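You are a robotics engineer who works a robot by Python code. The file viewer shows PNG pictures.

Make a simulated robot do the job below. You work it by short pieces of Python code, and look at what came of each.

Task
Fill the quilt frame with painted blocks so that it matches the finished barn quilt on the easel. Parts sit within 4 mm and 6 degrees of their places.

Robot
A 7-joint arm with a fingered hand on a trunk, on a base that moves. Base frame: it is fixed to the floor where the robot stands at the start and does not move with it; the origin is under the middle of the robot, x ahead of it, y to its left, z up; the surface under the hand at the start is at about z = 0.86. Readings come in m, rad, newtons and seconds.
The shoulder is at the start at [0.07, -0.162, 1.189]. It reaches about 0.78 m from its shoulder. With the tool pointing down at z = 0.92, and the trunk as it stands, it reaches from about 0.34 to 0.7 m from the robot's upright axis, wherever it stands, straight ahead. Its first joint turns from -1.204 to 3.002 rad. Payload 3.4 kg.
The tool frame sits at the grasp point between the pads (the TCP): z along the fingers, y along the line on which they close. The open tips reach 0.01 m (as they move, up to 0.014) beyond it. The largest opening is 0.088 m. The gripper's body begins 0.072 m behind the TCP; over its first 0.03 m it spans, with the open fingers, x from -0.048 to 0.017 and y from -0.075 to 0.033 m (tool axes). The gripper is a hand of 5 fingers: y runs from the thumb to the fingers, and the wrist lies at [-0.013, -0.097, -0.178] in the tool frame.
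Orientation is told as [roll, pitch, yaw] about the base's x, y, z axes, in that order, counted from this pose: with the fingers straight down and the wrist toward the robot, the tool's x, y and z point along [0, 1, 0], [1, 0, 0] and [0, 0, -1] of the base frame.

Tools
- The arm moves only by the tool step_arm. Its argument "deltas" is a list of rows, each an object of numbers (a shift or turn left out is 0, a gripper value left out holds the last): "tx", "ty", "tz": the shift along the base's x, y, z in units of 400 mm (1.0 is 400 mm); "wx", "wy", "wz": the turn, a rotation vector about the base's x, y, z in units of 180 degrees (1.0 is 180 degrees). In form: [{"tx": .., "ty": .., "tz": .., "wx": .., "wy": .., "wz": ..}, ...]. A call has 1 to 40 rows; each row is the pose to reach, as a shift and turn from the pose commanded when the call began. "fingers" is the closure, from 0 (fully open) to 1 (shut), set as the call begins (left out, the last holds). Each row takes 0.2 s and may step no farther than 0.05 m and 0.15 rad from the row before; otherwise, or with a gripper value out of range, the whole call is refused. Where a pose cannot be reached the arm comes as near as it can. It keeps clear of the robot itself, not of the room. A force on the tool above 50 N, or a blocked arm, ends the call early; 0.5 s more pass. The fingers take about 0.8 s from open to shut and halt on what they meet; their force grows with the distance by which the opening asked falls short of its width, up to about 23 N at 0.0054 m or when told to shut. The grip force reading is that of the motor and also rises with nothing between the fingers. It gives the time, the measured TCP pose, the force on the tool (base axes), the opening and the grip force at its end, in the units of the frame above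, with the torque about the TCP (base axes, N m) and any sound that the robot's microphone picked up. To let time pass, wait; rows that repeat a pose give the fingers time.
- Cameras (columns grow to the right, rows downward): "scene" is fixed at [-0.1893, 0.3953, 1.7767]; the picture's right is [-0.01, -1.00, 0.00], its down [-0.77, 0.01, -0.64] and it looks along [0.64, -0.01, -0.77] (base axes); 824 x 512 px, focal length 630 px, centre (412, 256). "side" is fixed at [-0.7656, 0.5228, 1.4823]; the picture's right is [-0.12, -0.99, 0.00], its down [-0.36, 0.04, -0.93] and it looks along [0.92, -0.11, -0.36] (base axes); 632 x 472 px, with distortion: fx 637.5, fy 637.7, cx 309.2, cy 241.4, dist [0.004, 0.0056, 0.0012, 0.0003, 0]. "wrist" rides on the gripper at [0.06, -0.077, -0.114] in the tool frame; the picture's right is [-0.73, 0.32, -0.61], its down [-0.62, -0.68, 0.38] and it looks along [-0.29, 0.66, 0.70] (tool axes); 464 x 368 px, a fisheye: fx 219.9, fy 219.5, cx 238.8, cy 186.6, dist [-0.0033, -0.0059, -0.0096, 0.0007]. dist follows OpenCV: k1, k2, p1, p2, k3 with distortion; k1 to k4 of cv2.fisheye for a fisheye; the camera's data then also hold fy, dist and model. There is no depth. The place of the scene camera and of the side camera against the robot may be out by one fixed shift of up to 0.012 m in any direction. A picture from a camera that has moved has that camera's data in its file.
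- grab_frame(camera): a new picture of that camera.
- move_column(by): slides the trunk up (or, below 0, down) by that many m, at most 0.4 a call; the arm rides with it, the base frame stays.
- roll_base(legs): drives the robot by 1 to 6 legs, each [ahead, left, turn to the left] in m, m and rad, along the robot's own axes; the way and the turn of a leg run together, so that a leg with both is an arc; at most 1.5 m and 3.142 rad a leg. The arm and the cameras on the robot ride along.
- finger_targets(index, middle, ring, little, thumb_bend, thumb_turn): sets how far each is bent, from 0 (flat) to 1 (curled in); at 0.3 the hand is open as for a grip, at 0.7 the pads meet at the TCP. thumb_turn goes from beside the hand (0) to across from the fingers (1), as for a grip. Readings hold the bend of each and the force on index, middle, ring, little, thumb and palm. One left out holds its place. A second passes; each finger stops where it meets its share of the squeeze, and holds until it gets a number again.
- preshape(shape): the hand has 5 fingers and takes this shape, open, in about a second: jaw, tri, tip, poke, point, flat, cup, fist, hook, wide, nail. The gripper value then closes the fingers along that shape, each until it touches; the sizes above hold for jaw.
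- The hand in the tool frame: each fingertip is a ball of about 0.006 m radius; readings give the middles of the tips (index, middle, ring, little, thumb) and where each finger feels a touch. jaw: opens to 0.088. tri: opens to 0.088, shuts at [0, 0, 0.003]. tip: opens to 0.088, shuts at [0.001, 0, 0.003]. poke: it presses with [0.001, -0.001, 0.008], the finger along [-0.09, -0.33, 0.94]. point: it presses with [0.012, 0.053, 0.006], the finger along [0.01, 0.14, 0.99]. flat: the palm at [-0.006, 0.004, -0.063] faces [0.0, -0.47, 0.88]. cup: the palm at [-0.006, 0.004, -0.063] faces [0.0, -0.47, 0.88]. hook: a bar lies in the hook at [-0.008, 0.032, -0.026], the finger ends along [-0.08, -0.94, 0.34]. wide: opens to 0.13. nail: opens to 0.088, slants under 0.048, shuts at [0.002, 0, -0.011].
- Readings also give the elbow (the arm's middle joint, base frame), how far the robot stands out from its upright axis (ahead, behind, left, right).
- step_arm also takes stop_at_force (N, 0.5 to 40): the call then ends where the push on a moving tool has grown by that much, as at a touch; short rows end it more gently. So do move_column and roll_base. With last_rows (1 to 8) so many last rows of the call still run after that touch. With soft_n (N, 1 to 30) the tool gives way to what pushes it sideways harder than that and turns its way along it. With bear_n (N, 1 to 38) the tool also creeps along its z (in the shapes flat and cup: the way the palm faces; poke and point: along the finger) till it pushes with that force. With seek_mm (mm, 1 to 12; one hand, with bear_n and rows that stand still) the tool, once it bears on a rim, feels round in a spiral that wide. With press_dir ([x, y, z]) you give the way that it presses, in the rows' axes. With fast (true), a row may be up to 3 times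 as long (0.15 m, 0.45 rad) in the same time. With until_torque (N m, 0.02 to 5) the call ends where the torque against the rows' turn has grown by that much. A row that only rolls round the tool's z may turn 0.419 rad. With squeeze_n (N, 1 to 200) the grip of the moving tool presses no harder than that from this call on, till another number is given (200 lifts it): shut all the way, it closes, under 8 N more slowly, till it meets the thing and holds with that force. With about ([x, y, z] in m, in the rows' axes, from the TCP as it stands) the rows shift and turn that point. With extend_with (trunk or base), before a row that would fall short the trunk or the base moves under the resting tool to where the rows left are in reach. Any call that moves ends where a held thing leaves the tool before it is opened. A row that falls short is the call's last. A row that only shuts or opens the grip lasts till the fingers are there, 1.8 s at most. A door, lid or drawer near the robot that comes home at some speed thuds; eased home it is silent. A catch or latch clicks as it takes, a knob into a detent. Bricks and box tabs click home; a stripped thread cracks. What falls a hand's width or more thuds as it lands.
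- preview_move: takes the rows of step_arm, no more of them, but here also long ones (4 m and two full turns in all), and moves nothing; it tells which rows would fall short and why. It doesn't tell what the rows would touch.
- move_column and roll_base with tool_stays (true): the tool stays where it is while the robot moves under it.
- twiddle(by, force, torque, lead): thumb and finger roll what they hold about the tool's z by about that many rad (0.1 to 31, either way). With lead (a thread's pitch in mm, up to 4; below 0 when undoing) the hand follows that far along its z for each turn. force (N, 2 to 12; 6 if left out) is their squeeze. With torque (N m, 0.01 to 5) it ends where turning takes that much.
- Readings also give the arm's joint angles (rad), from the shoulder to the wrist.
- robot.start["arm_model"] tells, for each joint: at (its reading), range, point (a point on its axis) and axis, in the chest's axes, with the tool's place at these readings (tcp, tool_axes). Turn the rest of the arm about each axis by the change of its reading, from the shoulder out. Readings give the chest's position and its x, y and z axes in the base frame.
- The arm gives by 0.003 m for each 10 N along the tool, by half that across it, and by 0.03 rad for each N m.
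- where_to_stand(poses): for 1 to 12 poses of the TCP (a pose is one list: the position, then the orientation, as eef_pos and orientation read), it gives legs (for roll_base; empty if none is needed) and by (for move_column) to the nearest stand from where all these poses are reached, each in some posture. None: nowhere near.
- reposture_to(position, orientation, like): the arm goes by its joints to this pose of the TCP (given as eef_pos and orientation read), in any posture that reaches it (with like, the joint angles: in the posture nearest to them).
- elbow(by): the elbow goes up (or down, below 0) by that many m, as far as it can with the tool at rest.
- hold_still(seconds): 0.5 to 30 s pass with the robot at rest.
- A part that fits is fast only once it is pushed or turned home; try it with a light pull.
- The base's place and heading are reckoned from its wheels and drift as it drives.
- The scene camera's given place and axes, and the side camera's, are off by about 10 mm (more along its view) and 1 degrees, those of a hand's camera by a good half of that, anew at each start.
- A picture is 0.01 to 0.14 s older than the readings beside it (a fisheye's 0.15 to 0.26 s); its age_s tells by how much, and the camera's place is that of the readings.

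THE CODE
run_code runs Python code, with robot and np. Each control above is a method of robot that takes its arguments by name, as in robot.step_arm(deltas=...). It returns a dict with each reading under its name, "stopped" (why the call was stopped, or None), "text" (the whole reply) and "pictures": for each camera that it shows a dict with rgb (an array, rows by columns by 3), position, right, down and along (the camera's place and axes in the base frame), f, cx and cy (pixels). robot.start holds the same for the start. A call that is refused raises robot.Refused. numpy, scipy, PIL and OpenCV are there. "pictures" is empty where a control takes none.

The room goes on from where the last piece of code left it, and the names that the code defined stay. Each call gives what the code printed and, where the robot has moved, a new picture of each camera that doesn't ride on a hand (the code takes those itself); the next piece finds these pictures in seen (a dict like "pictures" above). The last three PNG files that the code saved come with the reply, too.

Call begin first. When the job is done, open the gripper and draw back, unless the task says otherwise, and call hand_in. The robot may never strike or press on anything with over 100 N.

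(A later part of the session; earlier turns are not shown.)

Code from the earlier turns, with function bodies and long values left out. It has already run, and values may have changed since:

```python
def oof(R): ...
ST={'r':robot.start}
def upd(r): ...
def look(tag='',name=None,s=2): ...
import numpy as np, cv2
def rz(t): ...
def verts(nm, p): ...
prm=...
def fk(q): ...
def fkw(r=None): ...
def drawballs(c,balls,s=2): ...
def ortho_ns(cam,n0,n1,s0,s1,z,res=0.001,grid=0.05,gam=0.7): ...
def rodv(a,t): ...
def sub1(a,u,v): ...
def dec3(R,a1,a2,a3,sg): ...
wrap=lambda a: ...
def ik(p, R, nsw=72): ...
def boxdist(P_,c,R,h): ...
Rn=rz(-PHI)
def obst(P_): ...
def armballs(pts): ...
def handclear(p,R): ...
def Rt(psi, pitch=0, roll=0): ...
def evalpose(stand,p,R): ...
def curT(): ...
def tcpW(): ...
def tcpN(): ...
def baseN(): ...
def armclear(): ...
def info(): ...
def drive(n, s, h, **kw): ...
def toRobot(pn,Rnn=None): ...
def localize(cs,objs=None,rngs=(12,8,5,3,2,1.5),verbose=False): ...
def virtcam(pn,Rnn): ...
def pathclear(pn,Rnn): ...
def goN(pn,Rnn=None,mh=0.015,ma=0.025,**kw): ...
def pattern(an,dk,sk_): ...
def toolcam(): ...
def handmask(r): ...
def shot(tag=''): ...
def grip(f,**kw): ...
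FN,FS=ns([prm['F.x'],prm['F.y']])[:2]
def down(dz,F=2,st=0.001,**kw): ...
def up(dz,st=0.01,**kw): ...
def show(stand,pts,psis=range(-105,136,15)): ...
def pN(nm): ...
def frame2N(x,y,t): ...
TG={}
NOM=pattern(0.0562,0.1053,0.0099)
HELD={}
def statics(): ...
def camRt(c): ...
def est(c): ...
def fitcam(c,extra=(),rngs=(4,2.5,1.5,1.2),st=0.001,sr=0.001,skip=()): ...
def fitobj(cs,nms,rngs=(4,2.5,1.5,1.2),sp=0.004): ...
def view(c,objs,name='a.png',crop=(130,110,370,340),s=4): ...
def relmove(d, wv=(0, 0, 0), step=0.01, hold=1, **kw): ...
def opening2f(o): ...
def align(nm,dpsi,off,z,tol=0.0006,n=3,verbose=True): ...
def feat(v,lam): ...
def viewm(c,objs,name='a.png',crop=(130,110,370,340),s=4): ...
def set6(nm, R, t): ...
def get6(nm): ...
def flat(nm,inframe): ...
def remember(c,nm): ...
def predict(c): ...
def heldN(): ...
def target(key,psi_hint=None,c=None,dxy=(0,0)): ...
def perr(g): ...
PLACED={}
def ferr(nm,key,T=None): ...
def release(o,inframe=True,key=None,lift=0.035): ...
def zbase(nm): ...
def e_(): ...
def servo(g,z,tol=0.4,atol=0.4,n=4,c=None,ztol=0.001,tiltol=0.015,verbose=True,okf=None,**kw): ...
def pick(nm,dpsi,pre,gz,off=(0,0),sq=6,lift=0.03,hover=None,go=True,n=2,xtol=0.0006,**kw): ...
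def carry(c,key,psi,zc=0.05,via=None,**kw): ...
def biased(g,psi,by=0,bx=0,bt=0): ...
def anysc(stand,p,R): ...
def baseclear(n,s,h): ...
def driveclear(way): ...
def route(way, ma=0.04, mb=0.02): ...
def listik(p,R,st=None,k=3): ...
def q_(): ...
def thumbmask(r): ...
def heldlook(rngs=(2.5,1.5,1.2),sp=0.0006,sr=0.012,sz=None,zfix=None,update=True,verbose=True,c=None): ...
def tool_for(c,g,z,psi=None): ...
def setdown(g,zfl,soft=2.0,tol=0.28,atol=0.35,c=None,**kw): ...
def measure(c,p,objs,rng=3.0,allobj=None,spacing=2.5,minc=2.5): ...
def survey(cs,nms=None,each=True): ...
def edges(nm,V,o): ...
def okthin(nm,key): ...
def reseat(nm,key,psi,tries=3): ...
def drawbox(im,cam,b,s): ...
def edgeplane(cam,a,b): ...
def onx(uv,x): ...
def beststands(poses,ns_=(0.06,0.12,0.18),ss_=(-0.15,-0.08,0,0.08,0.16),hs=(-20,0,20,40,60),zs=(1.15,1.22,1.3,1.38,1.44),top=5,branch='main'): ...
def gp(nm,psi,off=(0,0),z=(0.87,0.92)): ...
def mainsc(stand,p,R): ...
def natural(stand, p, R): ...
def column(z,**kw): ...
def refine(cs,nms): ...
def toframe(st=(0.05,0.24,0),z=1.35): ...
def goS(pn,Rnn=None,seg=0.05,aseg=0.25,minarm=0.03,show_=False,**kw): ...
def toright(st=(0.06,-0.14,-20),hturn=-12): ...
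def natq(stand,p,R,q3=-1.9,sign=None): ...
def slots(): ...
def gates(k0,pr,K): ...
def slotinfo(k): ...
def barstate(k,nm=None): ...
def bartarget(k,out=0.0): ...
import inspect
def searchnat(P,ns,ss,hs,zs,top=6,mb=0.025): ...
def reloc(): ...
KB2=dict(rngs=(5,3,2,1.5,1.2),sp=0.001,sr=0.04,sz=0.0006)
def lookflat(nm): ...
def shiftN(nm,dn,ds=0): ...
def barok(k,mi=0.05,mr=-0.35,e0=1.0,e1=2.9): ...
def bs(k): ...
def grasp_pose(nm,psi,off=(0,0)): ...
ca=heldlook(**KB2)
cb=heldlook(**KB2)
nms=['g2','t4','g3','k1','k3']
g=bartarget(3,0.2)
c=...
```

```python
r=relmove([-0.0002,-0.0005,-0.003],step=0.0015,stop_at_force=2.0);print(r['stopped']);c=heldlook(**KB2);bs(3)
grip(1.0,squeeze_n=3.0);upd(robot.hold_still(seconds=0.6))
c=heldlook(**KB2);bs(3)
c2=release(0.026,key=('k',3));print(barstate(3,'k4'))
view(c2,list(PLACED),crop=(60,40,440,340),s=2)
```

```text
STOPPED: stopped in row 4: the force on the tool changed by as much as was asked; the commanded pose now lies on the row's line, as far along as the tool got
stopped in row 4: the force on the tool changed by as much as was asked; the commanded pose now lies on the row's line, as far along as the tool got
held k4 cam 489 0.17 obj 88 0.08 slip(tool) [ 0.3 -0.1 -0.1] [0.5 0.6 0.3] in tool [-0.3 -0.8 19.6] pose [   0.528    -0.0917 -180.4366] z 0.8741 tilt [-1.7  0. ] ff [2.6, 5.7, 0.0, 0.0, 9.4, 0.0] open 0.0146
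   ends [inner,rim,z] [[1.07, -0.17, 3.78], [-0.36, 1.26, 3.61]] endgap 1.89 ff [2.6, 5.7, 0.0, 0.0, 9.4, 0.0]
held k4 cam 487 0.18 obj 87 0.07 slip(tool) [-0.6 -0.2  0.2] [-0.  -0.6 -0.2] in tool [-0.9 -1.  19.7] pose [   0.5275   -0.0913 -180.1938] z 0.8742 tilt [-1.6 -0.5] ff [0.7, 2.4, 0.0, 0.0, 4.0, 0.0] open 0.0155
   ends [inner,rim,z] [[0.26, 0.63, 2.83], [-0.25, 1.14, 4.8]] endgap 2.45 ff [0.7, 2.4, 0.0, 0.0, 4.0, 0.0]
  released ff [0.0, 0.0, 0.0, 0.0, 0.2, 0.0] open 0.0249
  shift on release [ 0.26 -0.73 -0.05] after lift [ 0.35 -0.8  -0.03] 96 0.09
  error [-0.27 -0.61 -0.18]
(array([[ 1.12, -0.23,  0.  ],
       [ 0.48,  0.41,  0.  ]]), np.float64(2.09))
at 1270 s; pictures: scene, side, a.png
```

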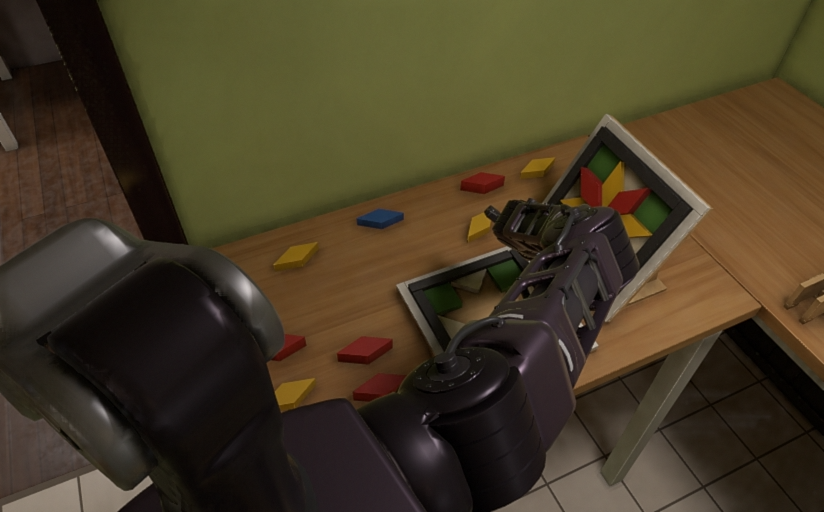

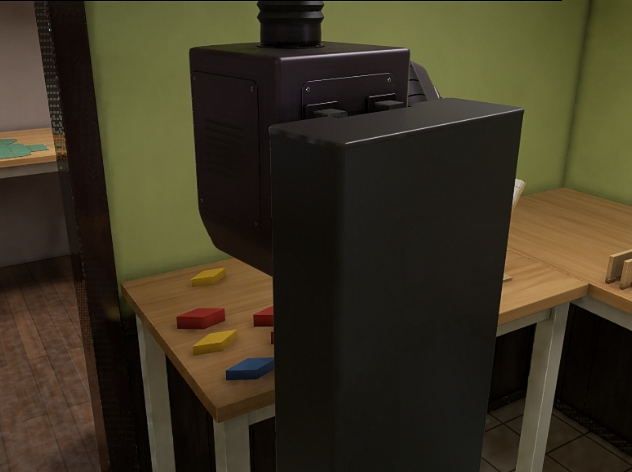

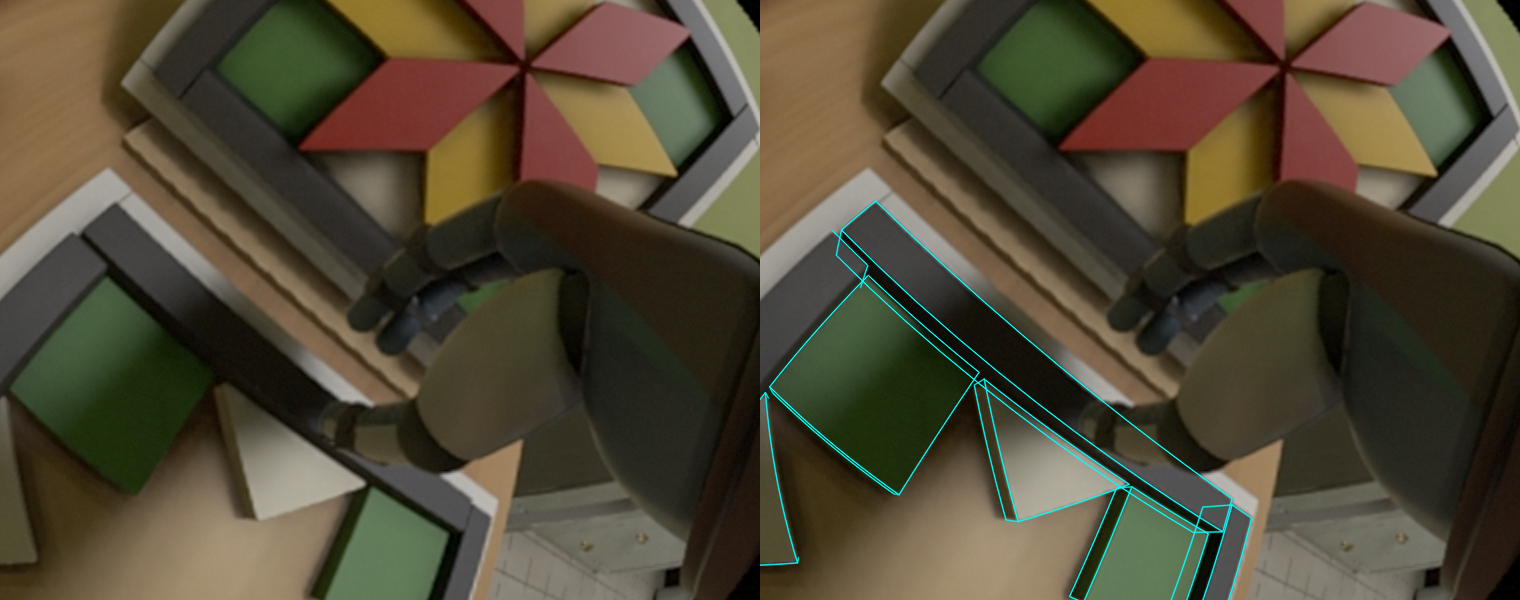

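```python
def svpose(psi,z=0.93,cx=0.0,cy=-0.03):
    R=Rt(psi);return np.array([FN,FS,z])+R[:,0]*(cx-0.06)+R[:,1]*(cy+0.077),R
goS((FN,FS-0.04,0.95),Rt(-88))
SV=[]
for psi in(-90,-60,-35):
    p,R=svpose(psi);goS(p,R);SV.append(look('sv'));fitcam(SV[-1])
info()
survey(SV,each=True)
view(SV[1],list(PLACED),crop=(40,60,400,368),s=2)
```

```text
[ 1.    1.25 -1.68  1.35  0.84 -1.18  2.2 ] (0.256, 0.096, array([0.3008, 0.0416, 1.2921]))
   [ 0.88  1.37 -1.71  1.51  0.78 -1.13  2.36] (0.24, 0.085, array([0.2681, 0.0234, 1.3017]))
   [ 0.85  1.41 -1.72  1.42  0.59 -0.74  2.  ] (0.204, 0.063, array([0.2581, 0.0179, 1.3073]))
   [ 0.9   1.39 -1.8   1.25  0.54 -0.35  1.7 ] (0.171, 0.064, array([0.2626, 0.0198, 1.3071]))
t 1279.8 tcpN [ 0.5201 -0.0628  0.9304] rpy [  0.   -0.5 -35.5] F [-0.2, 0.5, -0.3] open 0.0252 ff [0.0, 0.0, 0.0, 0.0, 0.1, 0.0] q [0.897, 1.384, -1.803, 1.248, 0.536, -0.351, 1.702] clear (0.171, 0.063, array([0.2631, 0.0201, 1.3066])) base [0.052 0.448 9.869 1.366]
     g1 [ 0.28 -0.14  0.12] n28 t1 [ 0.28 -0.8  -0.04] n29 t2 [ 0.49 -0.35 -0.13] n75 g2 [0.79 0.16 0.55] n112 g3 [-0.14 -0.2   0.02] n69 g4 [-0.69 -0.9   0.32] n44 t3 [-0.08  0.6   0.35] n71 t4 [0.06 0.3  0.39] n86 k1 [0.27 0.31 0.07] n70 k3 [-0.53  1.5   0.12] n61 k4 [-0.64 -0.3  -0.12] n124
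     g1 [ 0.32 -0.2   0.03] n57 t2 [ 0.48 -0.55 -0.04] n94 g2 [0.79 0.05 0.3 ] n99 g3 [-0.17  0.02  0.76] n52 t3 [-0.12  0.56  0.4 ] n74 t4 [-0.19  0.5   0.36] n90 k1 [ 0.41  0.34 -0.05] n106 k3 [-0.65  1.17  0.15] n72 k4 [-0.68 -0.24 -0.14] n104
     g1 [ 0.48 -0.5  -0.17] n92 t1 [ 0.38 -0.98  0.06] n39 t2 [ 0.59 -0.73  0.04] n104 g2 [0.99 0.18 0.15] n103 g3 [-0.19 -0.58  0.29] n59 t3 [-0.13  0.24  0.5 ] n42 t4 [0.23 0.4  0.58] n62 k1 [ 0.43  0.44 -0.12] n133 k4 [-0.8  -0.42  0.01] n108
g1 ('g', 0) [ 0.45 -0.48 -0.19] sd [0.14 0.21]
t1 ('t', 1) [ 0.39 -0.94  0.  ] sd [0.15 0.14]
t2 ('t', 0) [ 0.54 -0.59 -0.05] sd [0.09 0.11]
g2 ('g', 3) [0.87 0.1  0.38] sd [0.1  0.11]
g3 ('g', 2) [-0.16 -0.41  0.3 ] sd [0.25 0.17]
g4 ('g', 1) [-0.64 -1.14  0.32] sd [0.25 0.38]
t3 ('t', 2) [-0.05  0.39  0.41] sd [0.11 0.14]
t4 ('t', 3) [0.13 0.34 0.47] sd [0.13 0.1 ]
k1 ('k', 0) [ 0.42  0.36 -0.07] sd [0.13 0.24]
k2 ('k', 1) [-1.85  0.02 -0.22] sd [2. 2.]
k3 ('k', 2) [-0.51  0.86  0.08] sd [0.15 0.25]
k4 ('k', 3) [-0.71 -0.36 -0.06] sd [0.24 0.13]
at 1280 s; pictures: scene, side, a.png
```

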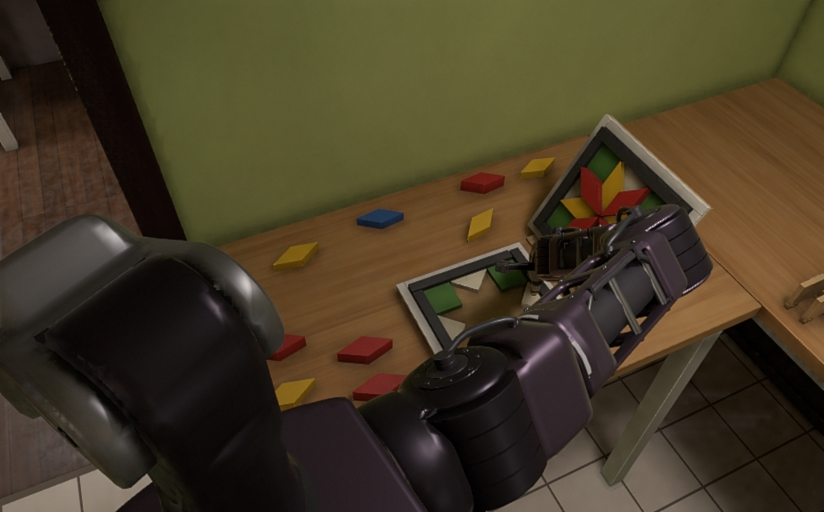

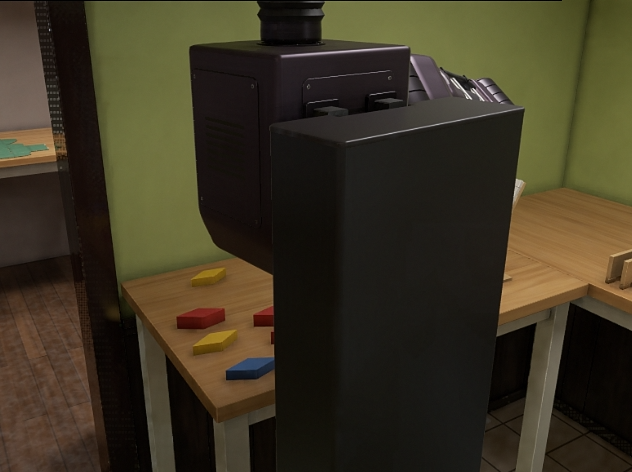

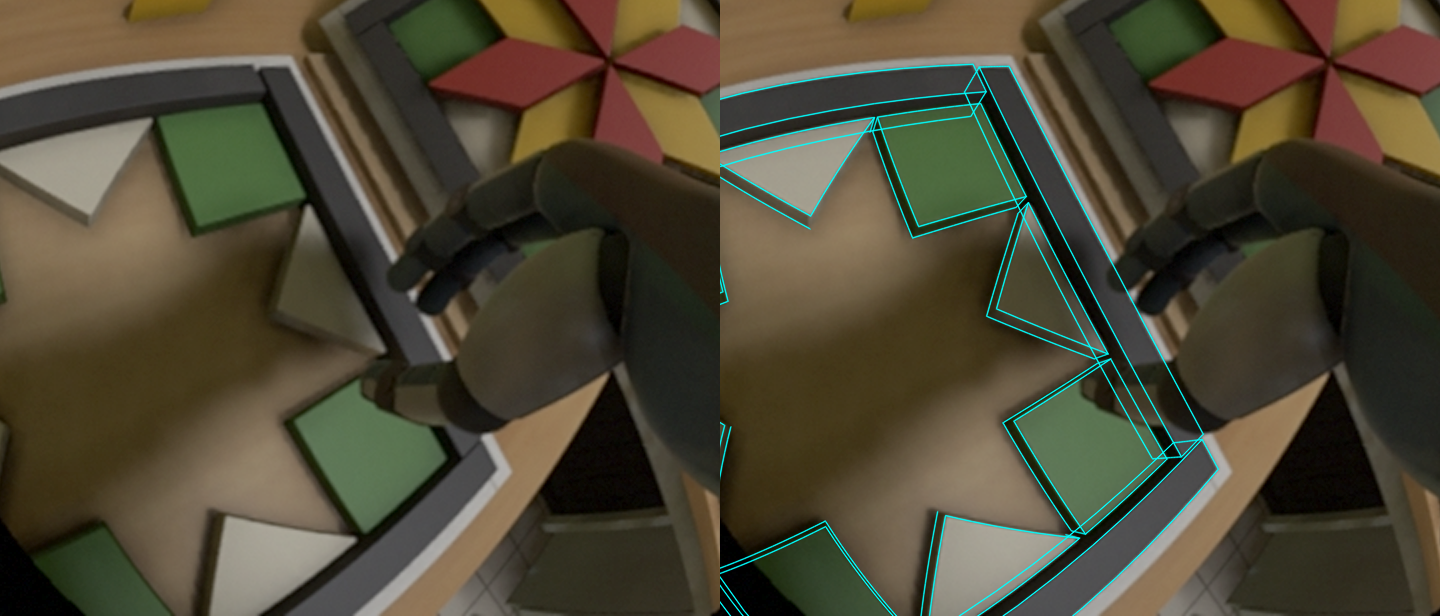

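```python
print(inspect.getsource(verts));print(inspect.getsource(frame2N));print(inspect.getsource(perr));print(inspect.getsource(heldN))
print({k:np.round(np.array(v)*[1e3,1e3,180/np.pi],1).tolist() for k,v in TG.items() if k[0] in 'ry'})
print({k:np.round(np.array(v)*[1e3,1e3,180/np.pi],1).tolist() for k,v in NOM.items()})
print({k:round(v*1e3,2) for k,v in prm.items() if k[:2] in('h_','a_','W_','L_','S_') or k in('Hi','Ho')})
```

```text
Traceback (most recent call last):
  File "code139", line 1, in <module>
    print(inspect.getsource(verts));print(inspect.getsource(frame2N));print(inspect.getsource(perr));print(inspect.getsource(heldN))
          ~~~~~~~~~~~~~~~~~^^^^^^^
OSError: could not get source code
at 1280 s; pictures: none, as the robot has not moved
```

```python
print({k:np.round(np.array(v)*[1e3,1e3,180/np.pi],1).tolist() for k,v in TG.items() if k[0] in 'ry'})
print({k:np.round(np.array(v)*[1e3,1e3,180/np.pi],1).tolist() for k,v in NOM.items()})
print({k:round(v*1e3,2) for k,v in prm.items() if '.' not in k})
print(np.round(((verts('y1',prm)@Rn.T)-[*pN('y1')[:2],prm['zt']])@rz(np.radians(pN('y1')[2]))*1e3,1))
print(np.round(((verts('r1',prm)@Rn.T)-[*pN('r1')[:2],prm['zt']])@rz(np.radians(pN('r1')[2]))*1e3,1))
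```

```text
{('y', 0): [48.5, 20.1, 22.5], ('r', 0): [48.5, -20.1, -22.5], ('y', 1): [-20.1, 48.5, 112.5], ('r', 1): [20.1, 48.5, 67.5], ('y', 2): [-48.5, -20.1, 202.5], ('r', 2): [-48.5, 20.1, 157.5], ('y', 3): [20.1, -48.5, 292.5], ('r', 3): [-20.1, -48.5, 247.5]}
{('y', 0): [48.0, 19.9, 22.5], ('r', 0): [48.0, -19.9, -22.5], ('g', 0): [67.8, 67.8, 0.0], ('t', 0): [82.7, 0.0, 180.0], ('k', 0): [105.3, 9.9, 90.0], ('y', 1): [-19.9, 48.0, 112.5], ('r', 1): [19.9, 48.0, 67.5], ('g', 1): [-67.8, 67.8, 90.0], ('t', 1): [0.0, 82.7, 270.0], ('k', 1): [-9.9, 105.3, 180.0], ('y', 2): [-48.0, -19.9, 202.5], ('r', 2): [-48.0, 19.9, 157.5], ('g', 2): [-67.8, -67.8, 180.0], ('t', 2): [-82.7, 0.0, 360.0], ('k', 2): [-105.3, -9.9, 270.0], ('y', 3): [19.9, -48.0, 292.5], ('r', 3): [-19.9, -48.0, 247.5], ('g', 3): [67.8, -67.8, 270.0], ('t', 3): [-0.0, -82.7, 450.0], ('k', 3): [9.9, -105.3, 360.0]}
{'zt': np.float64(858.18), 'zf': 870.4, 'h_F': np.float64(8.75), 'Ho': np.float64(132.22), 'Hi': np.float64(116.22), 'a_d': np.float64(54.38), 'a_g': np.float64(54.9), 'a_t': 54.6, 'L_k': np.float64(209.34), 'W_k': np.float64(18.63), 'h_r': np.float64(26.9), 'h_y': np.float64(19.04), 'h_b': np.float64(18.8), 'h_g': np.float64(10.77), 'h_t': np.float64(10.92), 'h_k': np.float64(19.81)}
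[[ 50.2   0.   19. ]
 [ -0.   20.8  19. ]
 [-50.2  -0.   19. ]
 [ -0.  -20.8  19. ]
 [ 50.2   0.    0. ]
 [ -0.   20.8   0. ]
 [-50.2  -0.    0. ]
 [ -0.  -20.8   0. ]]
[[ 50.2  -0.   26.9]
 [ -0.   20.8  26.9]
 [-50.2  -0.   26.9]
 [ -0.  -20.8  26.9]
 [ 50.2  -0.    0. ]
 [ -0.   20.8   0. ]
 [-50.2  -0.    0. ]
 [ -0.  -20.8   0. ]]
at 1280 s; pictures: none, as the robot has not moved
```

```python
from scipy.optimize import minimize
def polyF(nm):
    V=(verts(nm,prm)-[prm['F.x'],prm['F.y'],0])@rz(prm['F.t']);n=len(V)//2;return V[n:,:2]
def dpoly(x,y,t):
    a=prm['a_d'];L=a*np.cos(np.pi/8);W=a*np.sin(np.pi/8);return np.array([[L,0],[0,W],[-L,0],[0,-W]])@rz(t)[:2,:2].T+[x,y]
def sep(A,B):
    best=-1
    for P_,Q_ in((A,B),(B,A)):
        c_=P_.mean(0)
        for i in range(len(P_)):
            e=P_[(i+1)%len(P_)]-P_[i];n=np.array([e[1],-e[0]]);n/=np.linalg.norm(n);n*=np.sign(n@(P_[i]-c_))
            best=max(best,((Q_-P_[i])@n).min())
    return best
DK=[(k_,i) for i in range(4) for k_ in'ry']
def optdia(apply=True):
    free=[k for k in DK if k not in PLACED.values()];fixed={nm:polyF(nm) for nm in PLACED if nm[0]!='k'}
    x0=np.array([[NOM[k][0]*52.5/52,NOM[k][1]*52.5/52,NOM[k][2]] for k in free])
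    def polys(u): return [dpoly(*(x0[i]+u[3*i:3*i+3]*[1e-3,1e-3,0.02])) for i in range(len(free))]
    P0=polys(np.zeros(3*len(free)))
    prs=[(i,nm) for i in range(len(free)) for nm in fixed if sep(P0[i],fixed[nm])<0.003]+[(i,j) for i in range(len(free)) for j in range(i) if sep(P0[i],P0[j])<0.0025]
    def gs(u):
        P_=polys(u);return np.array([sep(P_[i],fixed[j] if isinstance(j,str) else P_[j]) for i,j in prs])*1e3
    f=lambda u:np.log(np.exp(-3*gs(u)).sum())/3+0.01*(u**2).sum()
    o=minimize(f,np.zeros(3*len(free)),method='BFGS',options=dict(maxiter=60,eps=1e-3))
    G=gs(o.x);print('min gap',G.min().round(2),'before',gs(o.x*0).min().round(2))
    for i,k in enumerate(free):
        v=x0[i]+o.x[3*i:3*i+3]*[1e-3,1e-3,0.02]
        print(k,'vs nominal',np.round((v-NOM[k])*[1e3,1e3,180/np.pi],2),{(j if isinstance(j,str) else '%s%d'%free[j if a==i else a]):round(float(g_),2) for (a,j),g_ in zip(prs,G) if a==i or j==i})
        if apply: TG[k]=tuple(v)
def gaps(nm,mx=0.0035):
    A=polyF(nm);o={}
    for n2 in PLACED:
        if n2!=nm and n2[0]!='k':
            s_=sep(A,polyF(n2))
            if s_<mx: o[n2]=round(float(s_*1e3),2)
    return o
optdia()
```

```text
min gap 1.15 before 0.38
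('r', 0) vs nominal [ 0.39 -0.38  0.21] {'t2': 1.29, 'g2': 1.38, 'y0': 1.46, 'r2': 1.76, 'y3': 1.29}
('y', 0) vs nominal [ 0.95 -0.16 -0.05] {'g1': 1.48, 't2': 1.54, 'r0': 1.46, 'r1': 1.41, 'y2': 2.61}
('r', 1) vs nominal [ 0.56 -0.38 -0.04] {'g1': 1.66, 't1': 1.25, 'y0': 1.41, 'y1': 1.95, 'r3': 2.43}
('y', 1) vs nominal [-0.42  0.29  0.34] {'t1': 1.19, 'g4': 1.95, 'r1': 1.95, 'r2': 1.25, 'y3': 1.92}
('r', 2) vs nominal [ 0.3  -0.36  0.34] {'g4': 1.2, 't3': 1.15, 'r0': 1.76, 'y1': 1.25, 'y2': 1.43}
('y', 2) vs nominal [-0.91 -0.52  0.33] {'g3': 1.61, 't3': 1.58, 'y0': 2.61, 'r2': 1.43, 'r3': 1.46}
('r', 3) vs nominal [-0.34 -0.19  0.33] {'g3': 1.77, 't4': 1.38, 'r1': 2.43, 'y2': 1.46, 'y3': 1.91}
('y', 3) vs nominal [ 0.4  -0.45  0.47] {'g2': 2.11, 't4': 1.25, 'r0': 1.29, 'y1': 1.92, 'r3': 1.91}
at 1280 s; pictures: none, as the robot has not moved
```

```python
def pp(nm,sg):
    psi=(pN(nm)[2]-(67.5 if sg>0 else 112.5)+90)%180-90;g,R=grasp_pose(nm,psi,(0.004*sg,0));return [((g[0],g[1],z),R) for z in(0.878,0.94)],psi
def pl(key,psi):
    g=target(key);return [((g[0],g[1],z),Rt(psi)) for z in(0.893,0.95)]
jobs=[('y1',1,('y',2),-45),('y1',-1,('y',1),0),('y2',-1,('y',1),0),('y2',1,('y',2),-45),('y3',-1,('y',3),0),('r2',1,('r',0),-90),('r3',1,('r',2),-90),('r1',1,('r',1),0),('r4',-1,('r',3),-45)]
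for nm,sg,key,psi in jobs:
    P_,ps=pp(nm,sg);print(nm,sg,round(ps,1),key,psi,'hand clear',round(handclear(np.array(P_[0][0]),P_[0][1]),3))
    searchnat(P_+pl(key,psi),(0.05,0.1,0.15),(0.18,0.26,0.34,0.42,0.5),(-15,0,15,30),(1.27,1.35),top=2)
```

```text
y1 1 31.2 ('y', 2) -45 hand clear 0.334
(np.float64(0.49), (0.05, 0.42, 0, 1.35), array([ 1.11,  0.48, -2.01,  1.58,  0.28, -0.66,  1.37]), np.float64(0.11), np.float64(0.055))
(np.float64(0.45999999999999996), (0.05, 0.5, -15, 1.27), array([ 1.31,  0.46, -1.98,  1.69,  0.65, -0.61,  0.96]), np.float64(0.11), np.float64(0.058))
y1 -1 -13.8 ('y', 1) 0 hand clear 0.334
(np.float64(0.14), (0.05, 0.5, -15, 1.27), array([ 1.32,  0.3 , -2.03,  1.74,  0.5 , -1.2 ,  1.85]), np.float64(0.11), np.float64(0.058))
(np.float64(0.13), (0.05, 0.42, -15, 1.35), array([ 1.06,  0.04, -1.99,  1.37,  0.39, -1.17,  1.85]), np.float64(0.11), np.float64(0.055))
y2 -1 -10.0 ('y', 1) 0 hand clear 0.05
(np.float64(0.32), (0.05, 0.34, 30, 1.27), array([ 1.27,  0.65, -1.98,  0.64,  1.24, -0.6 ,  1.13]), np.float64(0.11), np.float64(0.061))
(np.float64(0.24), (0.1, 0.26, 30, 1.35), array([ 1.11,  0.42, -1.99,  0.52,  1.05, -0.59,  1.43]), np.float64(0.11), np.float64(0.041))
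y2 1 35.0 ('y', 2) -45 hand clear 0.05
y3 -1 8.4 ('y', 3) 0 hand clear 0.053
(np.float64(0.30000000000000004), (0.05, 0.26, 30, 1.27), array([ 0.69,  1.2 , -1.16,  0.61,  2.18, -0.5 , -0.63]), np.float64(0.065), np.float64(0.086))
(np.float64(0.29000000000000004), (0.1, 0.18, -15, 1.27), array([ 1.28,  0.16, -2.04,  0.49,  2.03, -0.44, -0.19]), np.float64(0.065), np.float64(0.086))
r2 1 15.0 ('r', 0) -90 hand clear 0.307
(np.float64(0.29), (0.05, 0.42, 30, 1.35), array([ 0.9 ,  1.34, -2.  ,  1.77, -0.23, -0.59,  2.09]), np.float64(0.11), np.float64(0.055))
(np.float64(0.22), (0.05, 0.5, 15, 1.27), array([ 1.21,  1.39, -1.97,  1.84,  0.39, -0.45,  1.28]), np.float64(0.11), np.float64(0.058))
r3 1 16.0 ('r', 2) -90 hand clear 0.354
(np.float64(0.34), (0.05, 0.5, 30, 1.35), array([ 0.59,  1.5 , -1.94,  1.85, -0.72, -0.63,  2.47]), np.float64(0.11), np.float64(0.058))
(np.float64(0.24), (0.05, 0.5, 15, 1.35), array([ 0.81,  1.33, -1.9 ,  1.83, -0.33, -0.51,  1.92]), np.float64(0.11), np.float64(0.058))
r1 1 12.3 ('r', 1) 0 hand clear 0.239
(np.float64(0.49), (0.05, 0.26, 15, 1.35), array([ 1.16,  0.18, -2.03,  1.05,  0.58, -0.78,  1.64]), np.float64(0.11), np.float64(0.086))
(np.float64(0.49), (0.05, 0.34, 0, 1.27), array([ 1.33,  0.17, -1.99,  1.31,  0.69, -0.84,  1.45]), np.float64(0.11), np.float64(0.061))
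r4 -1 -37.2 ('r', 3) -45 hand clear 0.019
at 1280 s; pictures: none, as the robot has not moved
```

```python
goS((0.52,0.15,0.98),Rt(-45));goS((0.52,0.33,0.98),Rt(0),show_=True)
route([(0.05,0.42,10),(0.05,0.42,0)]);column(1.35);c0=reloc()
def diapick(nm,sg,sq=6,**kw):
    psi=(pN(nm)[2]-(67.5 if sg>0 else 112.5)+90)%180-90;dpsi=psi-pN(nm)[2]
    return pick(nm,dpsi,kw.pop('pre',0.052),prm['h_'+nm[0]]+0.0008,off=(0.004*sg,0),sq=sq,lift=kw.pop('lift',0.035),**kw)
P_,ps=pp('y1',1);goS((*P_[0][0][:2],0.935),Rt(ps),show_=True)
c=look('b');refine([c0,c],['y1'])
c=diapick('y1',1);info()
view(c,['y1'],crop=(130,110,370,340),s=3)
```

```text
[ 1.01  1.27 -1.68  1.96  0.47 -1.28  2.05] (0.324, 0.279, array([0.2988, 0.0405, 1.2988]))
   [ 1.    1.22 -1.69  2.02  0.39 -1.27  1.97] (0.323, 0.32, array([0.3092, 0.0489, 1.2896]))
   [ 1.06  1.16 -1.76  2.07  0.35 -1.24  1.89] (0.323, 0.334, array([0.3228, 0.0578, 1.2841]))
   [ 1.06  1.09 -1.76  2.08  0.31 -1.21  1.79] (0.326, 0.331, array([0.3388, 0.0733, 1.274 ]))
   [ 1.11  1.01 -1.79  2.08  0.32 -1.16  1.66] (0.334, 0.33, array([0.3573, 0.0908, 1.2709]))
route clearance 0.295 0.053 tcp z 0.979
stand 68 [np.float64(0.0038), np.float64(0.0234), np.float64(0.0514)] med 0.169 n 845 inl 0.92
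t 1292.6 tcpN [0.4892 0.2188 0.9677] rpy [ -0.3   0.3 -10.2] F [-0.4, 0.8, -1.0] open 0.0252 ff [0.1, 0.0, 0.0, 0.0, 0.1, 0.1] q [1.115, 1.007, -1.799, 2.082, 0.325, -1.162, 1.669] clear (0.29, 0.343, array([0.2854, 0.0141, 1.2592])) base [ 0.053  0.421 -0.111  1.349]
   [ 1.11  0.91 -1.81  2.04  0.31 -1.1   1.57] (0.293, 0.356, array([0.3055, 0.0339, 1.2476]))
   [ 1.13  0.81 -1.84  1.98  0.31 -1.01  1.47] (0.301, 0.349, array([0.3272, 0.0545, 1.2434]))
   [ 1.13  0.69 -1.86  1.89  0.35 -0.91  1.35] (0.314, 0.342, array([0.3484, 0.0834, 1.2352]))
   [ 1.18  0.57 -1.91  1.79  0.41 -0.8   1.24] (0.335, 0.334, array([0.3716, 0.1143, 1.2363]))
refine 0.16 {'y1': [-0.2, 0.2, 0.4]}
  aligned [-0.4 -0.2 -0.4] [-0.2 -0.1  0.2]
  at grasp 0 [-0.4 -0.1  0.3] ff [0.1, 0.0, 0.1, 0.0, 0.0, 0.0]
  closed 0.0336 [2.4, 3.9, 0.0, 0.0, 6.2, 0.0] moved [-0.8 -0.5  0.4] 62 0.14 touch [[0.0087, 0.0169, 0.0033], [-0.0072, 0.0168, 0.0025], None, None, [-0.0005, -0.0212, 0.0028]]
held y1 cam 162 0.23 obj 67 0.21 slip(tool) [-0.4 -0.2  0. ] [0.1 0.8 0.9] in tool [-4.8 -1.3 20.2] pose [ 0.5175  0.3949 99.158 ] z 0.8934 tilt [ 0.4 -0.7] ff [2.5, 3.5, 0.1, 0.1, 6.0, 0.0] open 0.0328
t 1310.9 tcpN [0.5163 0.3978 0.914 ] rpy [ 0.1 -0.1 31.6] F [-0.3, 0.7, -0.1] open 0.0328 ff [2.5, 3.5, 0.1, 0.1, 6.0, 0.0] q [1.131, 0.553, -1.911, 1.723, 0.367, -0.749, 1.243] clear (0.337, 0.334, array([0.3672, 0.122 , 1.2228])) base [ 0.054  0.422 -0.103  1.35 ]
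at 1311 s; pictures: scene, side, a.png
```

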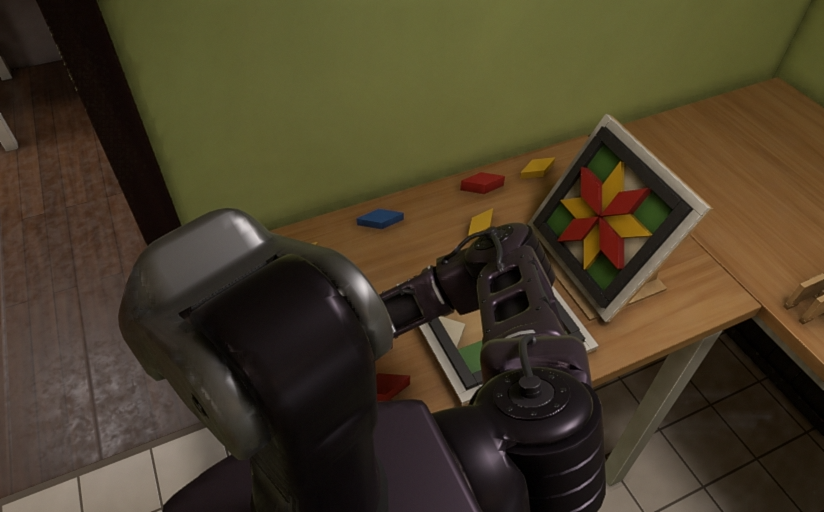

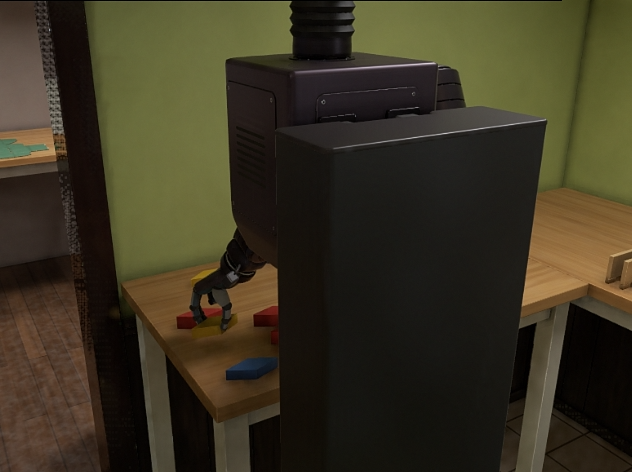

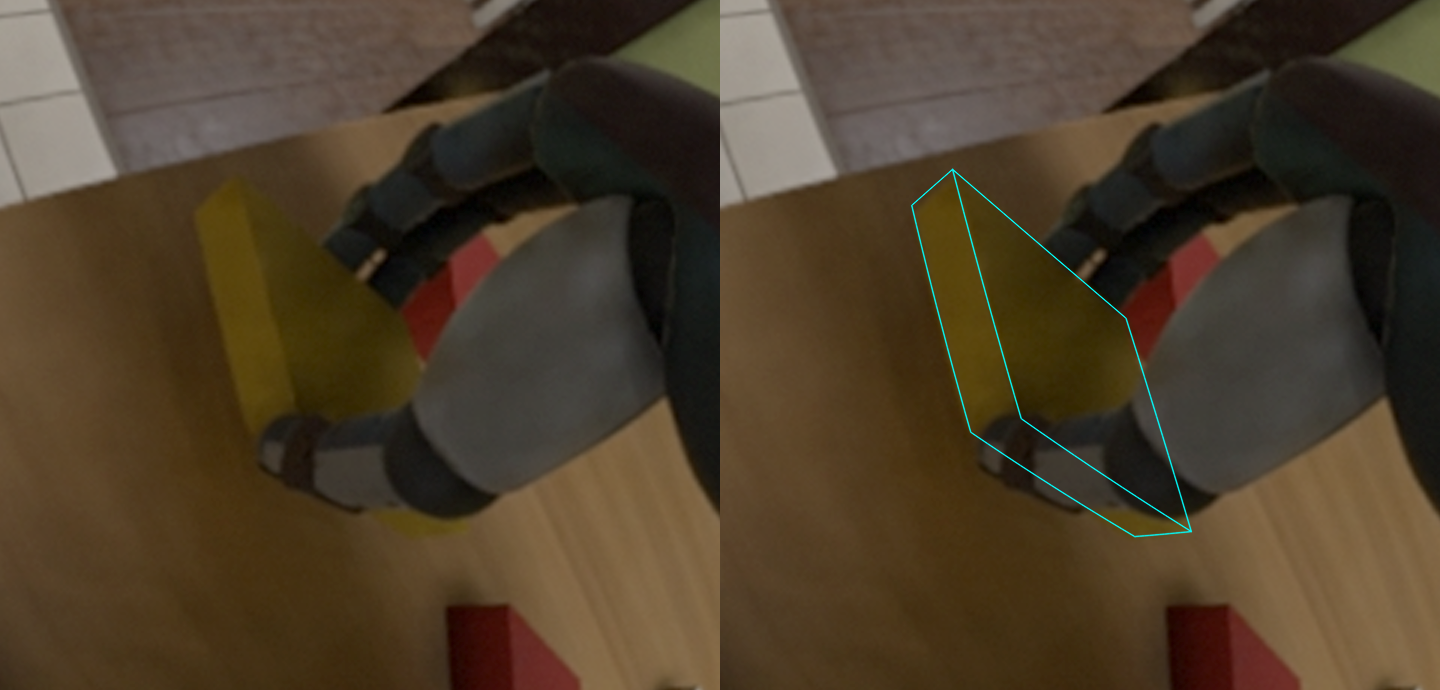

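```python
KD=dict(sp=0.0006,sr=0.008,sz=0.0003)
def diacarry(c,key,psi,zc=0.055):
    g=target(key);pg,Rg=tool_for(c,g,prm['zf']+zc,psi);p,R=tcpN()
    assert abs(np.degrees(wrap(oof(Rg)[2]-np.radians(psi))))<8
    if pg[2]-p[2]>0.003: up(pg[2]-p[2],0.015)
    goS(pg,Rg);c=reloc();return heldlook(sp=0.001,sr=0.015)
def ds(key):
    nm=HELD['nm'];print('   err',np.round(ferr(nm,key),2),'z %.1f'%((prm[nm+'.z']-prm['zf'])*1e3),'tilt',np.round(np.degrees([prm[nm+'.rx'],prm[nm+'.ry']]),1),gaps(nm),'ff',ST['r']['finger forces'])
key=('y',2)
c=diacarry(c,key,-45)
g=target(key)
c,e=servo(g,prm['zf']+0.026,tol=0.8,atol=0.8,n=5,c=c,**KD);ds(key)
c,e=servo(g,prm['zf']+0.0135,tol=0.45,atol=0.5,n=10,**KD);ds(key);info()
view(c,['y1','g3','t3','k3'],crop=(130,110,370,340),s=3)
```

```text
[ 1.02  1.3  -1.73  1.76  0.43 -0.96  1.85] (0.248, 0.121, array([ 0.2122, -0.0303,  1.2865]))
stand 68 [np.float64(0.0028), np.float64(0.025), np.float64(0.0491)] med 0.181 n 1278 inl 0.92
t 1321.0 tcpN [ 0.4736 -0.0039  0.9446] rpy [ -0.7  -0.6 -44.9] F [0.0, -0.5, -0.1] open 0.0334 ff [2.4, 3.5, 0.0, 0.0, 5.9, 0.1] q [1.016, 1.3, -1.73, 1.759, 0.428, -0.965, 1.85] clear (0.25, 0.122, array([ 0.2113, -0.0287,  1.2866])) base [ 0.054  0.424 -0.247  1.349]
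held y1 cam 1267 0.18 obj 77 0.15 slip(tool) [-0.1 -0.   0.4] [-0.1 -0.3 -0.3] in tool [-4.9 -1.3 20.6] pose [ 0.4694 -0.0063 23.1015] z 0.9247 tilt [-0.5  0. ] ff [2.4, 3.5, 0.1, 0.0, 5.9, 0.1] open 0.0334
  servo 3 (-0.19 -0.62 0.31|28.3) (0.27 -0.74 0.29|-1.1) (-0.21 0.57 -0.28|-0.4) tilt [0.3 0. ] F [0.26, 0.24, -0.19] in tool [-4.9 -1.3 20.6]
   err [-0.21  0.57 -0.28] z 25.6 tilt [0.3 0. ] {'g3': 2.17, 't3': 0.81} ff [2.4, 3.5, 0.1, 0.0, 5.9, 0.1]
  servo 8 (-0.42 -0.90 0.03|-0.4) (0.83 0.30 -0.72|-0.7) (-0.17 -0.57 -0.07|-0.4) (-0.16 0.74 0.33|0.2) (0.20 0.89 0.43|0.3) (-0.48 0.19 0.48|0.5) tilt [0.1 0.6] F [0.16, -0.14, 0.19] in tool [-4.6 -1.5 20.4]
   err [-0.48  0.19  0.48] z 14.0 tilt [0.1 0.6] {'g3': 1.41, 't3': 1.11} ff [2.1, 3.7, 0.0, 0.1, 5.9, 0.0]
t 1333.0 tcpN [ 0.4731 -0.0028  0.9046] rpy [ -0.7   0.3 -44.3] F [-0.5, -1.1, -0.4] open 0.033 ff [2.1, 3.7, 0.0, 0.1, 5.9, 0.0] q [0.969, 1.216, -1.782, 1.632, 0.379, -0.88, 1.922] clear (0.23, 0.111, array([ 0.2271, -0.0186,  1.2682])) base [ 0.054  0.424 -0.247  1.35 ]
at 1333 s; pictures: scene, side, a.png
```

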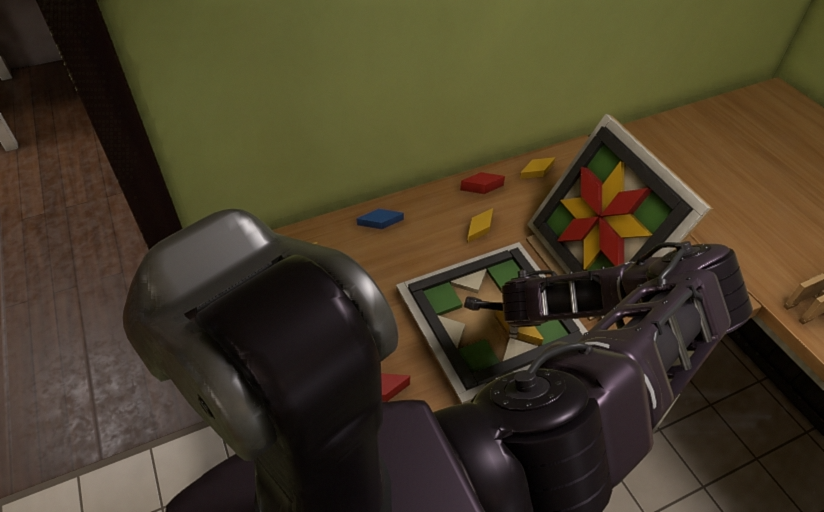

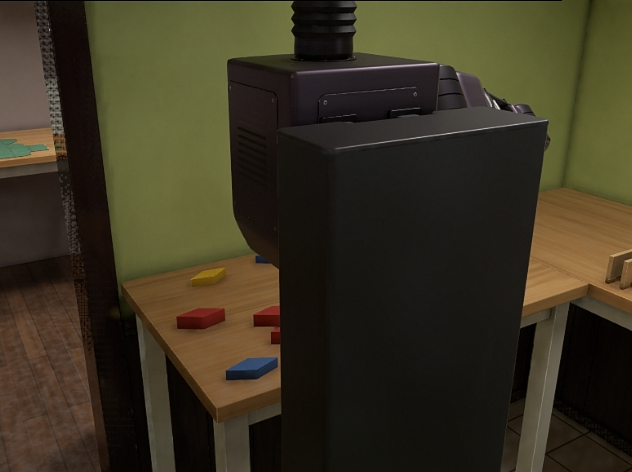

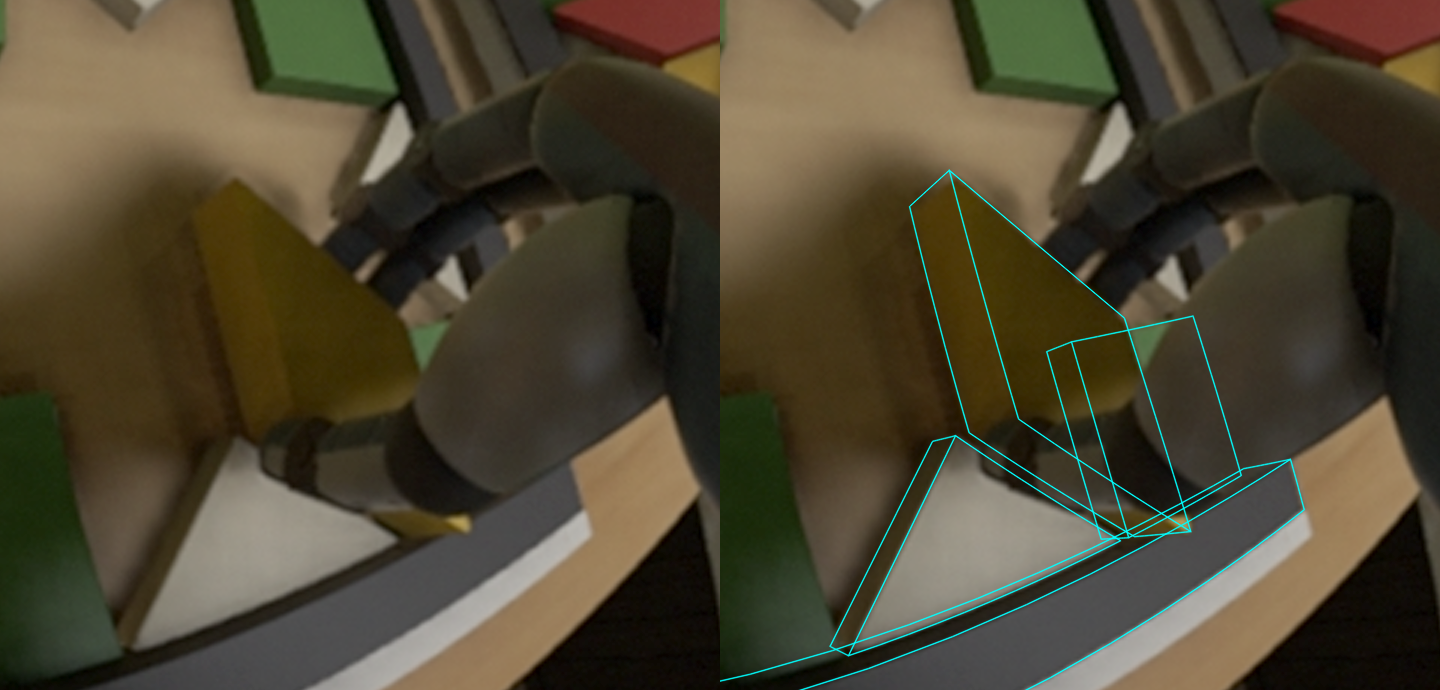

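```python
r=down(0.007,2.0,0.0015);print(r['stopped']);c=heldlook(**KD);ds(key)
grip(1.0,squeeze_n=2.5)
c,e=servo(g,prm['zf']+0.0038,tol=0.35,atol=0.4,n=16,ztol=0.0007,**KD);ds(key)
view(c,['y1','g3','t3','k3'],crop=(130,110,370,340),s=3)
```

```text
None
held y1 cam 1156 0.2 obj 57 0.12 slip(tool) [0.  0.1 0. ] [ 0.  0. -0.] in tool [-4.6 -1.4 20.4] pose [ 0.47   -0.0054 23.328 ] z 0.8777 tilt [0.1 0.6] ff [2.2, 3.7, 0.0, 0.1, 5.9, 0.1] open 0.033
   err [0.37 0.29 0.54] z 7.3 tilt [0.1 0.6] {'g3': 1.46, 't3': 1.63} ff [2.2, 3.7, 0.0, 0.1, 5.9, 0.1]
  servo 3 (0.33 0.43 0.65|3.5) (-0.55 0.18 -0.23|0.6) (0.32 -0.16 -0.27|-0.6) tilt [0.2 0.1] F [-0.14, 0.37, -0.46] in tool [-4.5 -1.5 20.4]
   err [ 0.32 -0.16 -0.27] z 3.2 tilt [0.2 0.1] {'g3': 1.45, 't3': 1.71} ff [0.9, 2.0, 0.0, 0.0, 3.0, 0.0]
at 1339 s; pictures: scene, side, a.png
```

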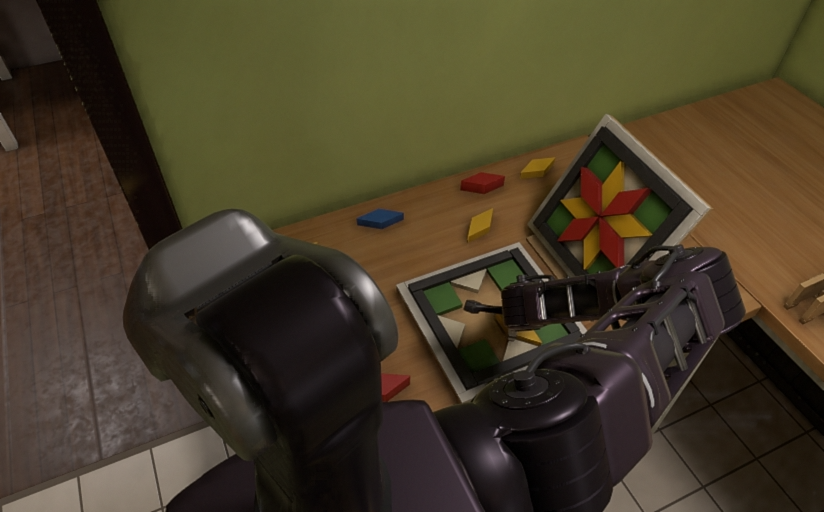

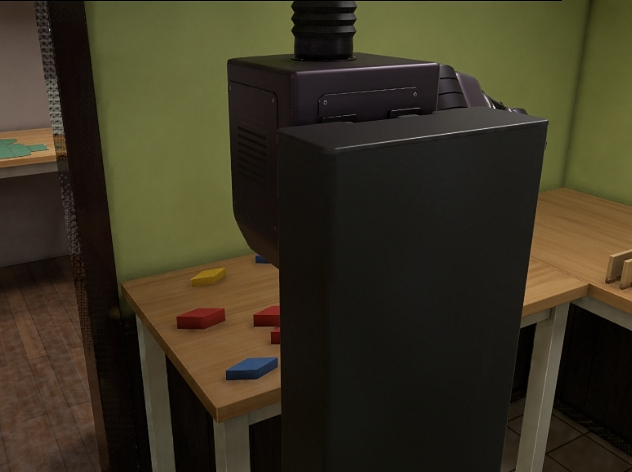

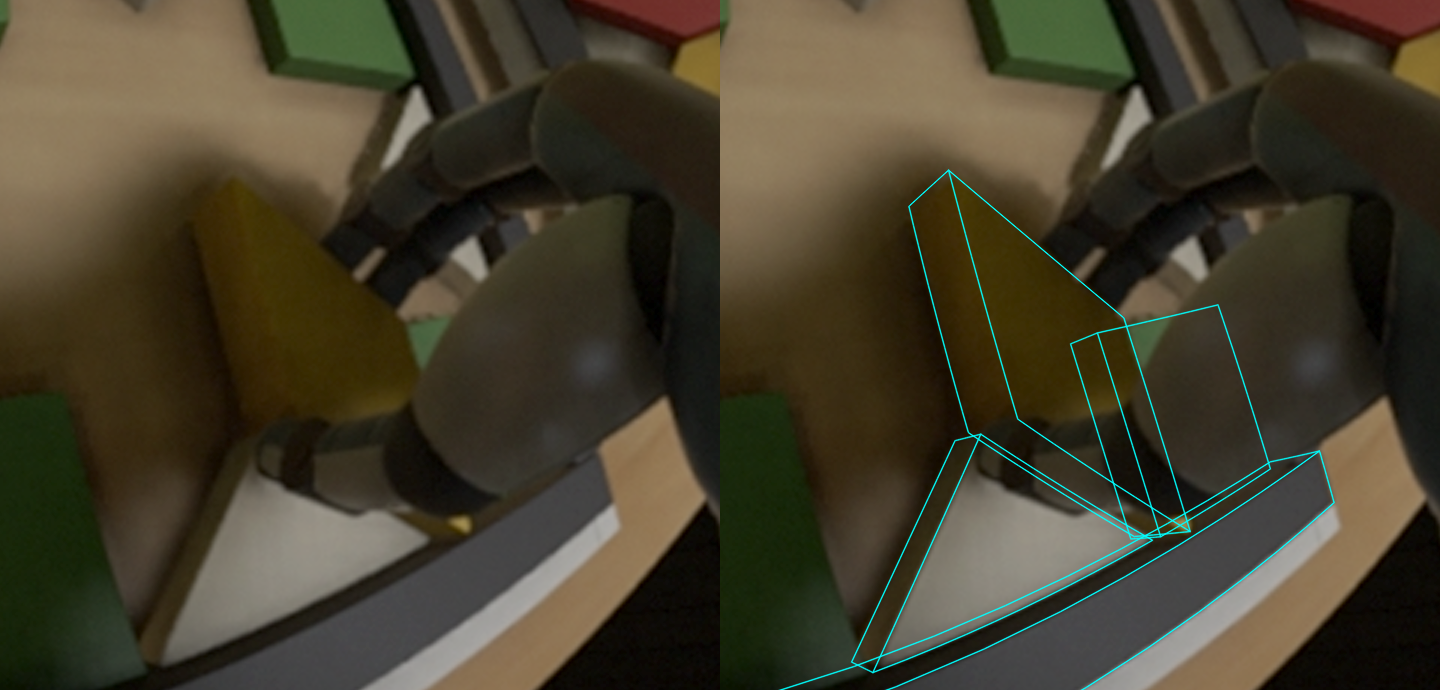

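```python
c2=release(0.046,key=key);print(gaps('y1'))
p,R=tcpN();goS(p-R[:,0]*0.055+R[:,1]*0.02+[0,0,0.005],R);c3=look('chk');survey([c3],nms=['y1','g3','t3'],each=False);print(gaps('y1'))
view(c3,list(PLACED),crop=(80,110,330,350),s=3)
```

```text
released ff [0.0, 0.0, 0.0, 0.1, 0.1, 0.0] open 0.0471
  shift on release [ 0.37  0.56 -0.87] after lift [ 0.07  0.52 -0.88] 57 0.15
  error [ 0.39  0.36 -1.15]
{'g3': 1.85, 't3': 0.68}
   [ 0.96  1.38 -1.74  1.64  0.44 -0.76  1.81] (0.203, 0.067, array([ 0.1884, -0.0365,  1.2952]))
y1 ('y', 2) [ 0.41  0.3  -1.33] sd [0.12 0.13]
g3 ('g', 2) [ 0.37 -0.45  0.74] sd [0.23 0.24]
t3 ('t', 2) [0.26 0.65 0.26] sd [0.15 0.14]
{'g3': 1.6, 't3': 0.65}
at 1346 s; pictures: scene, side, a.png
```

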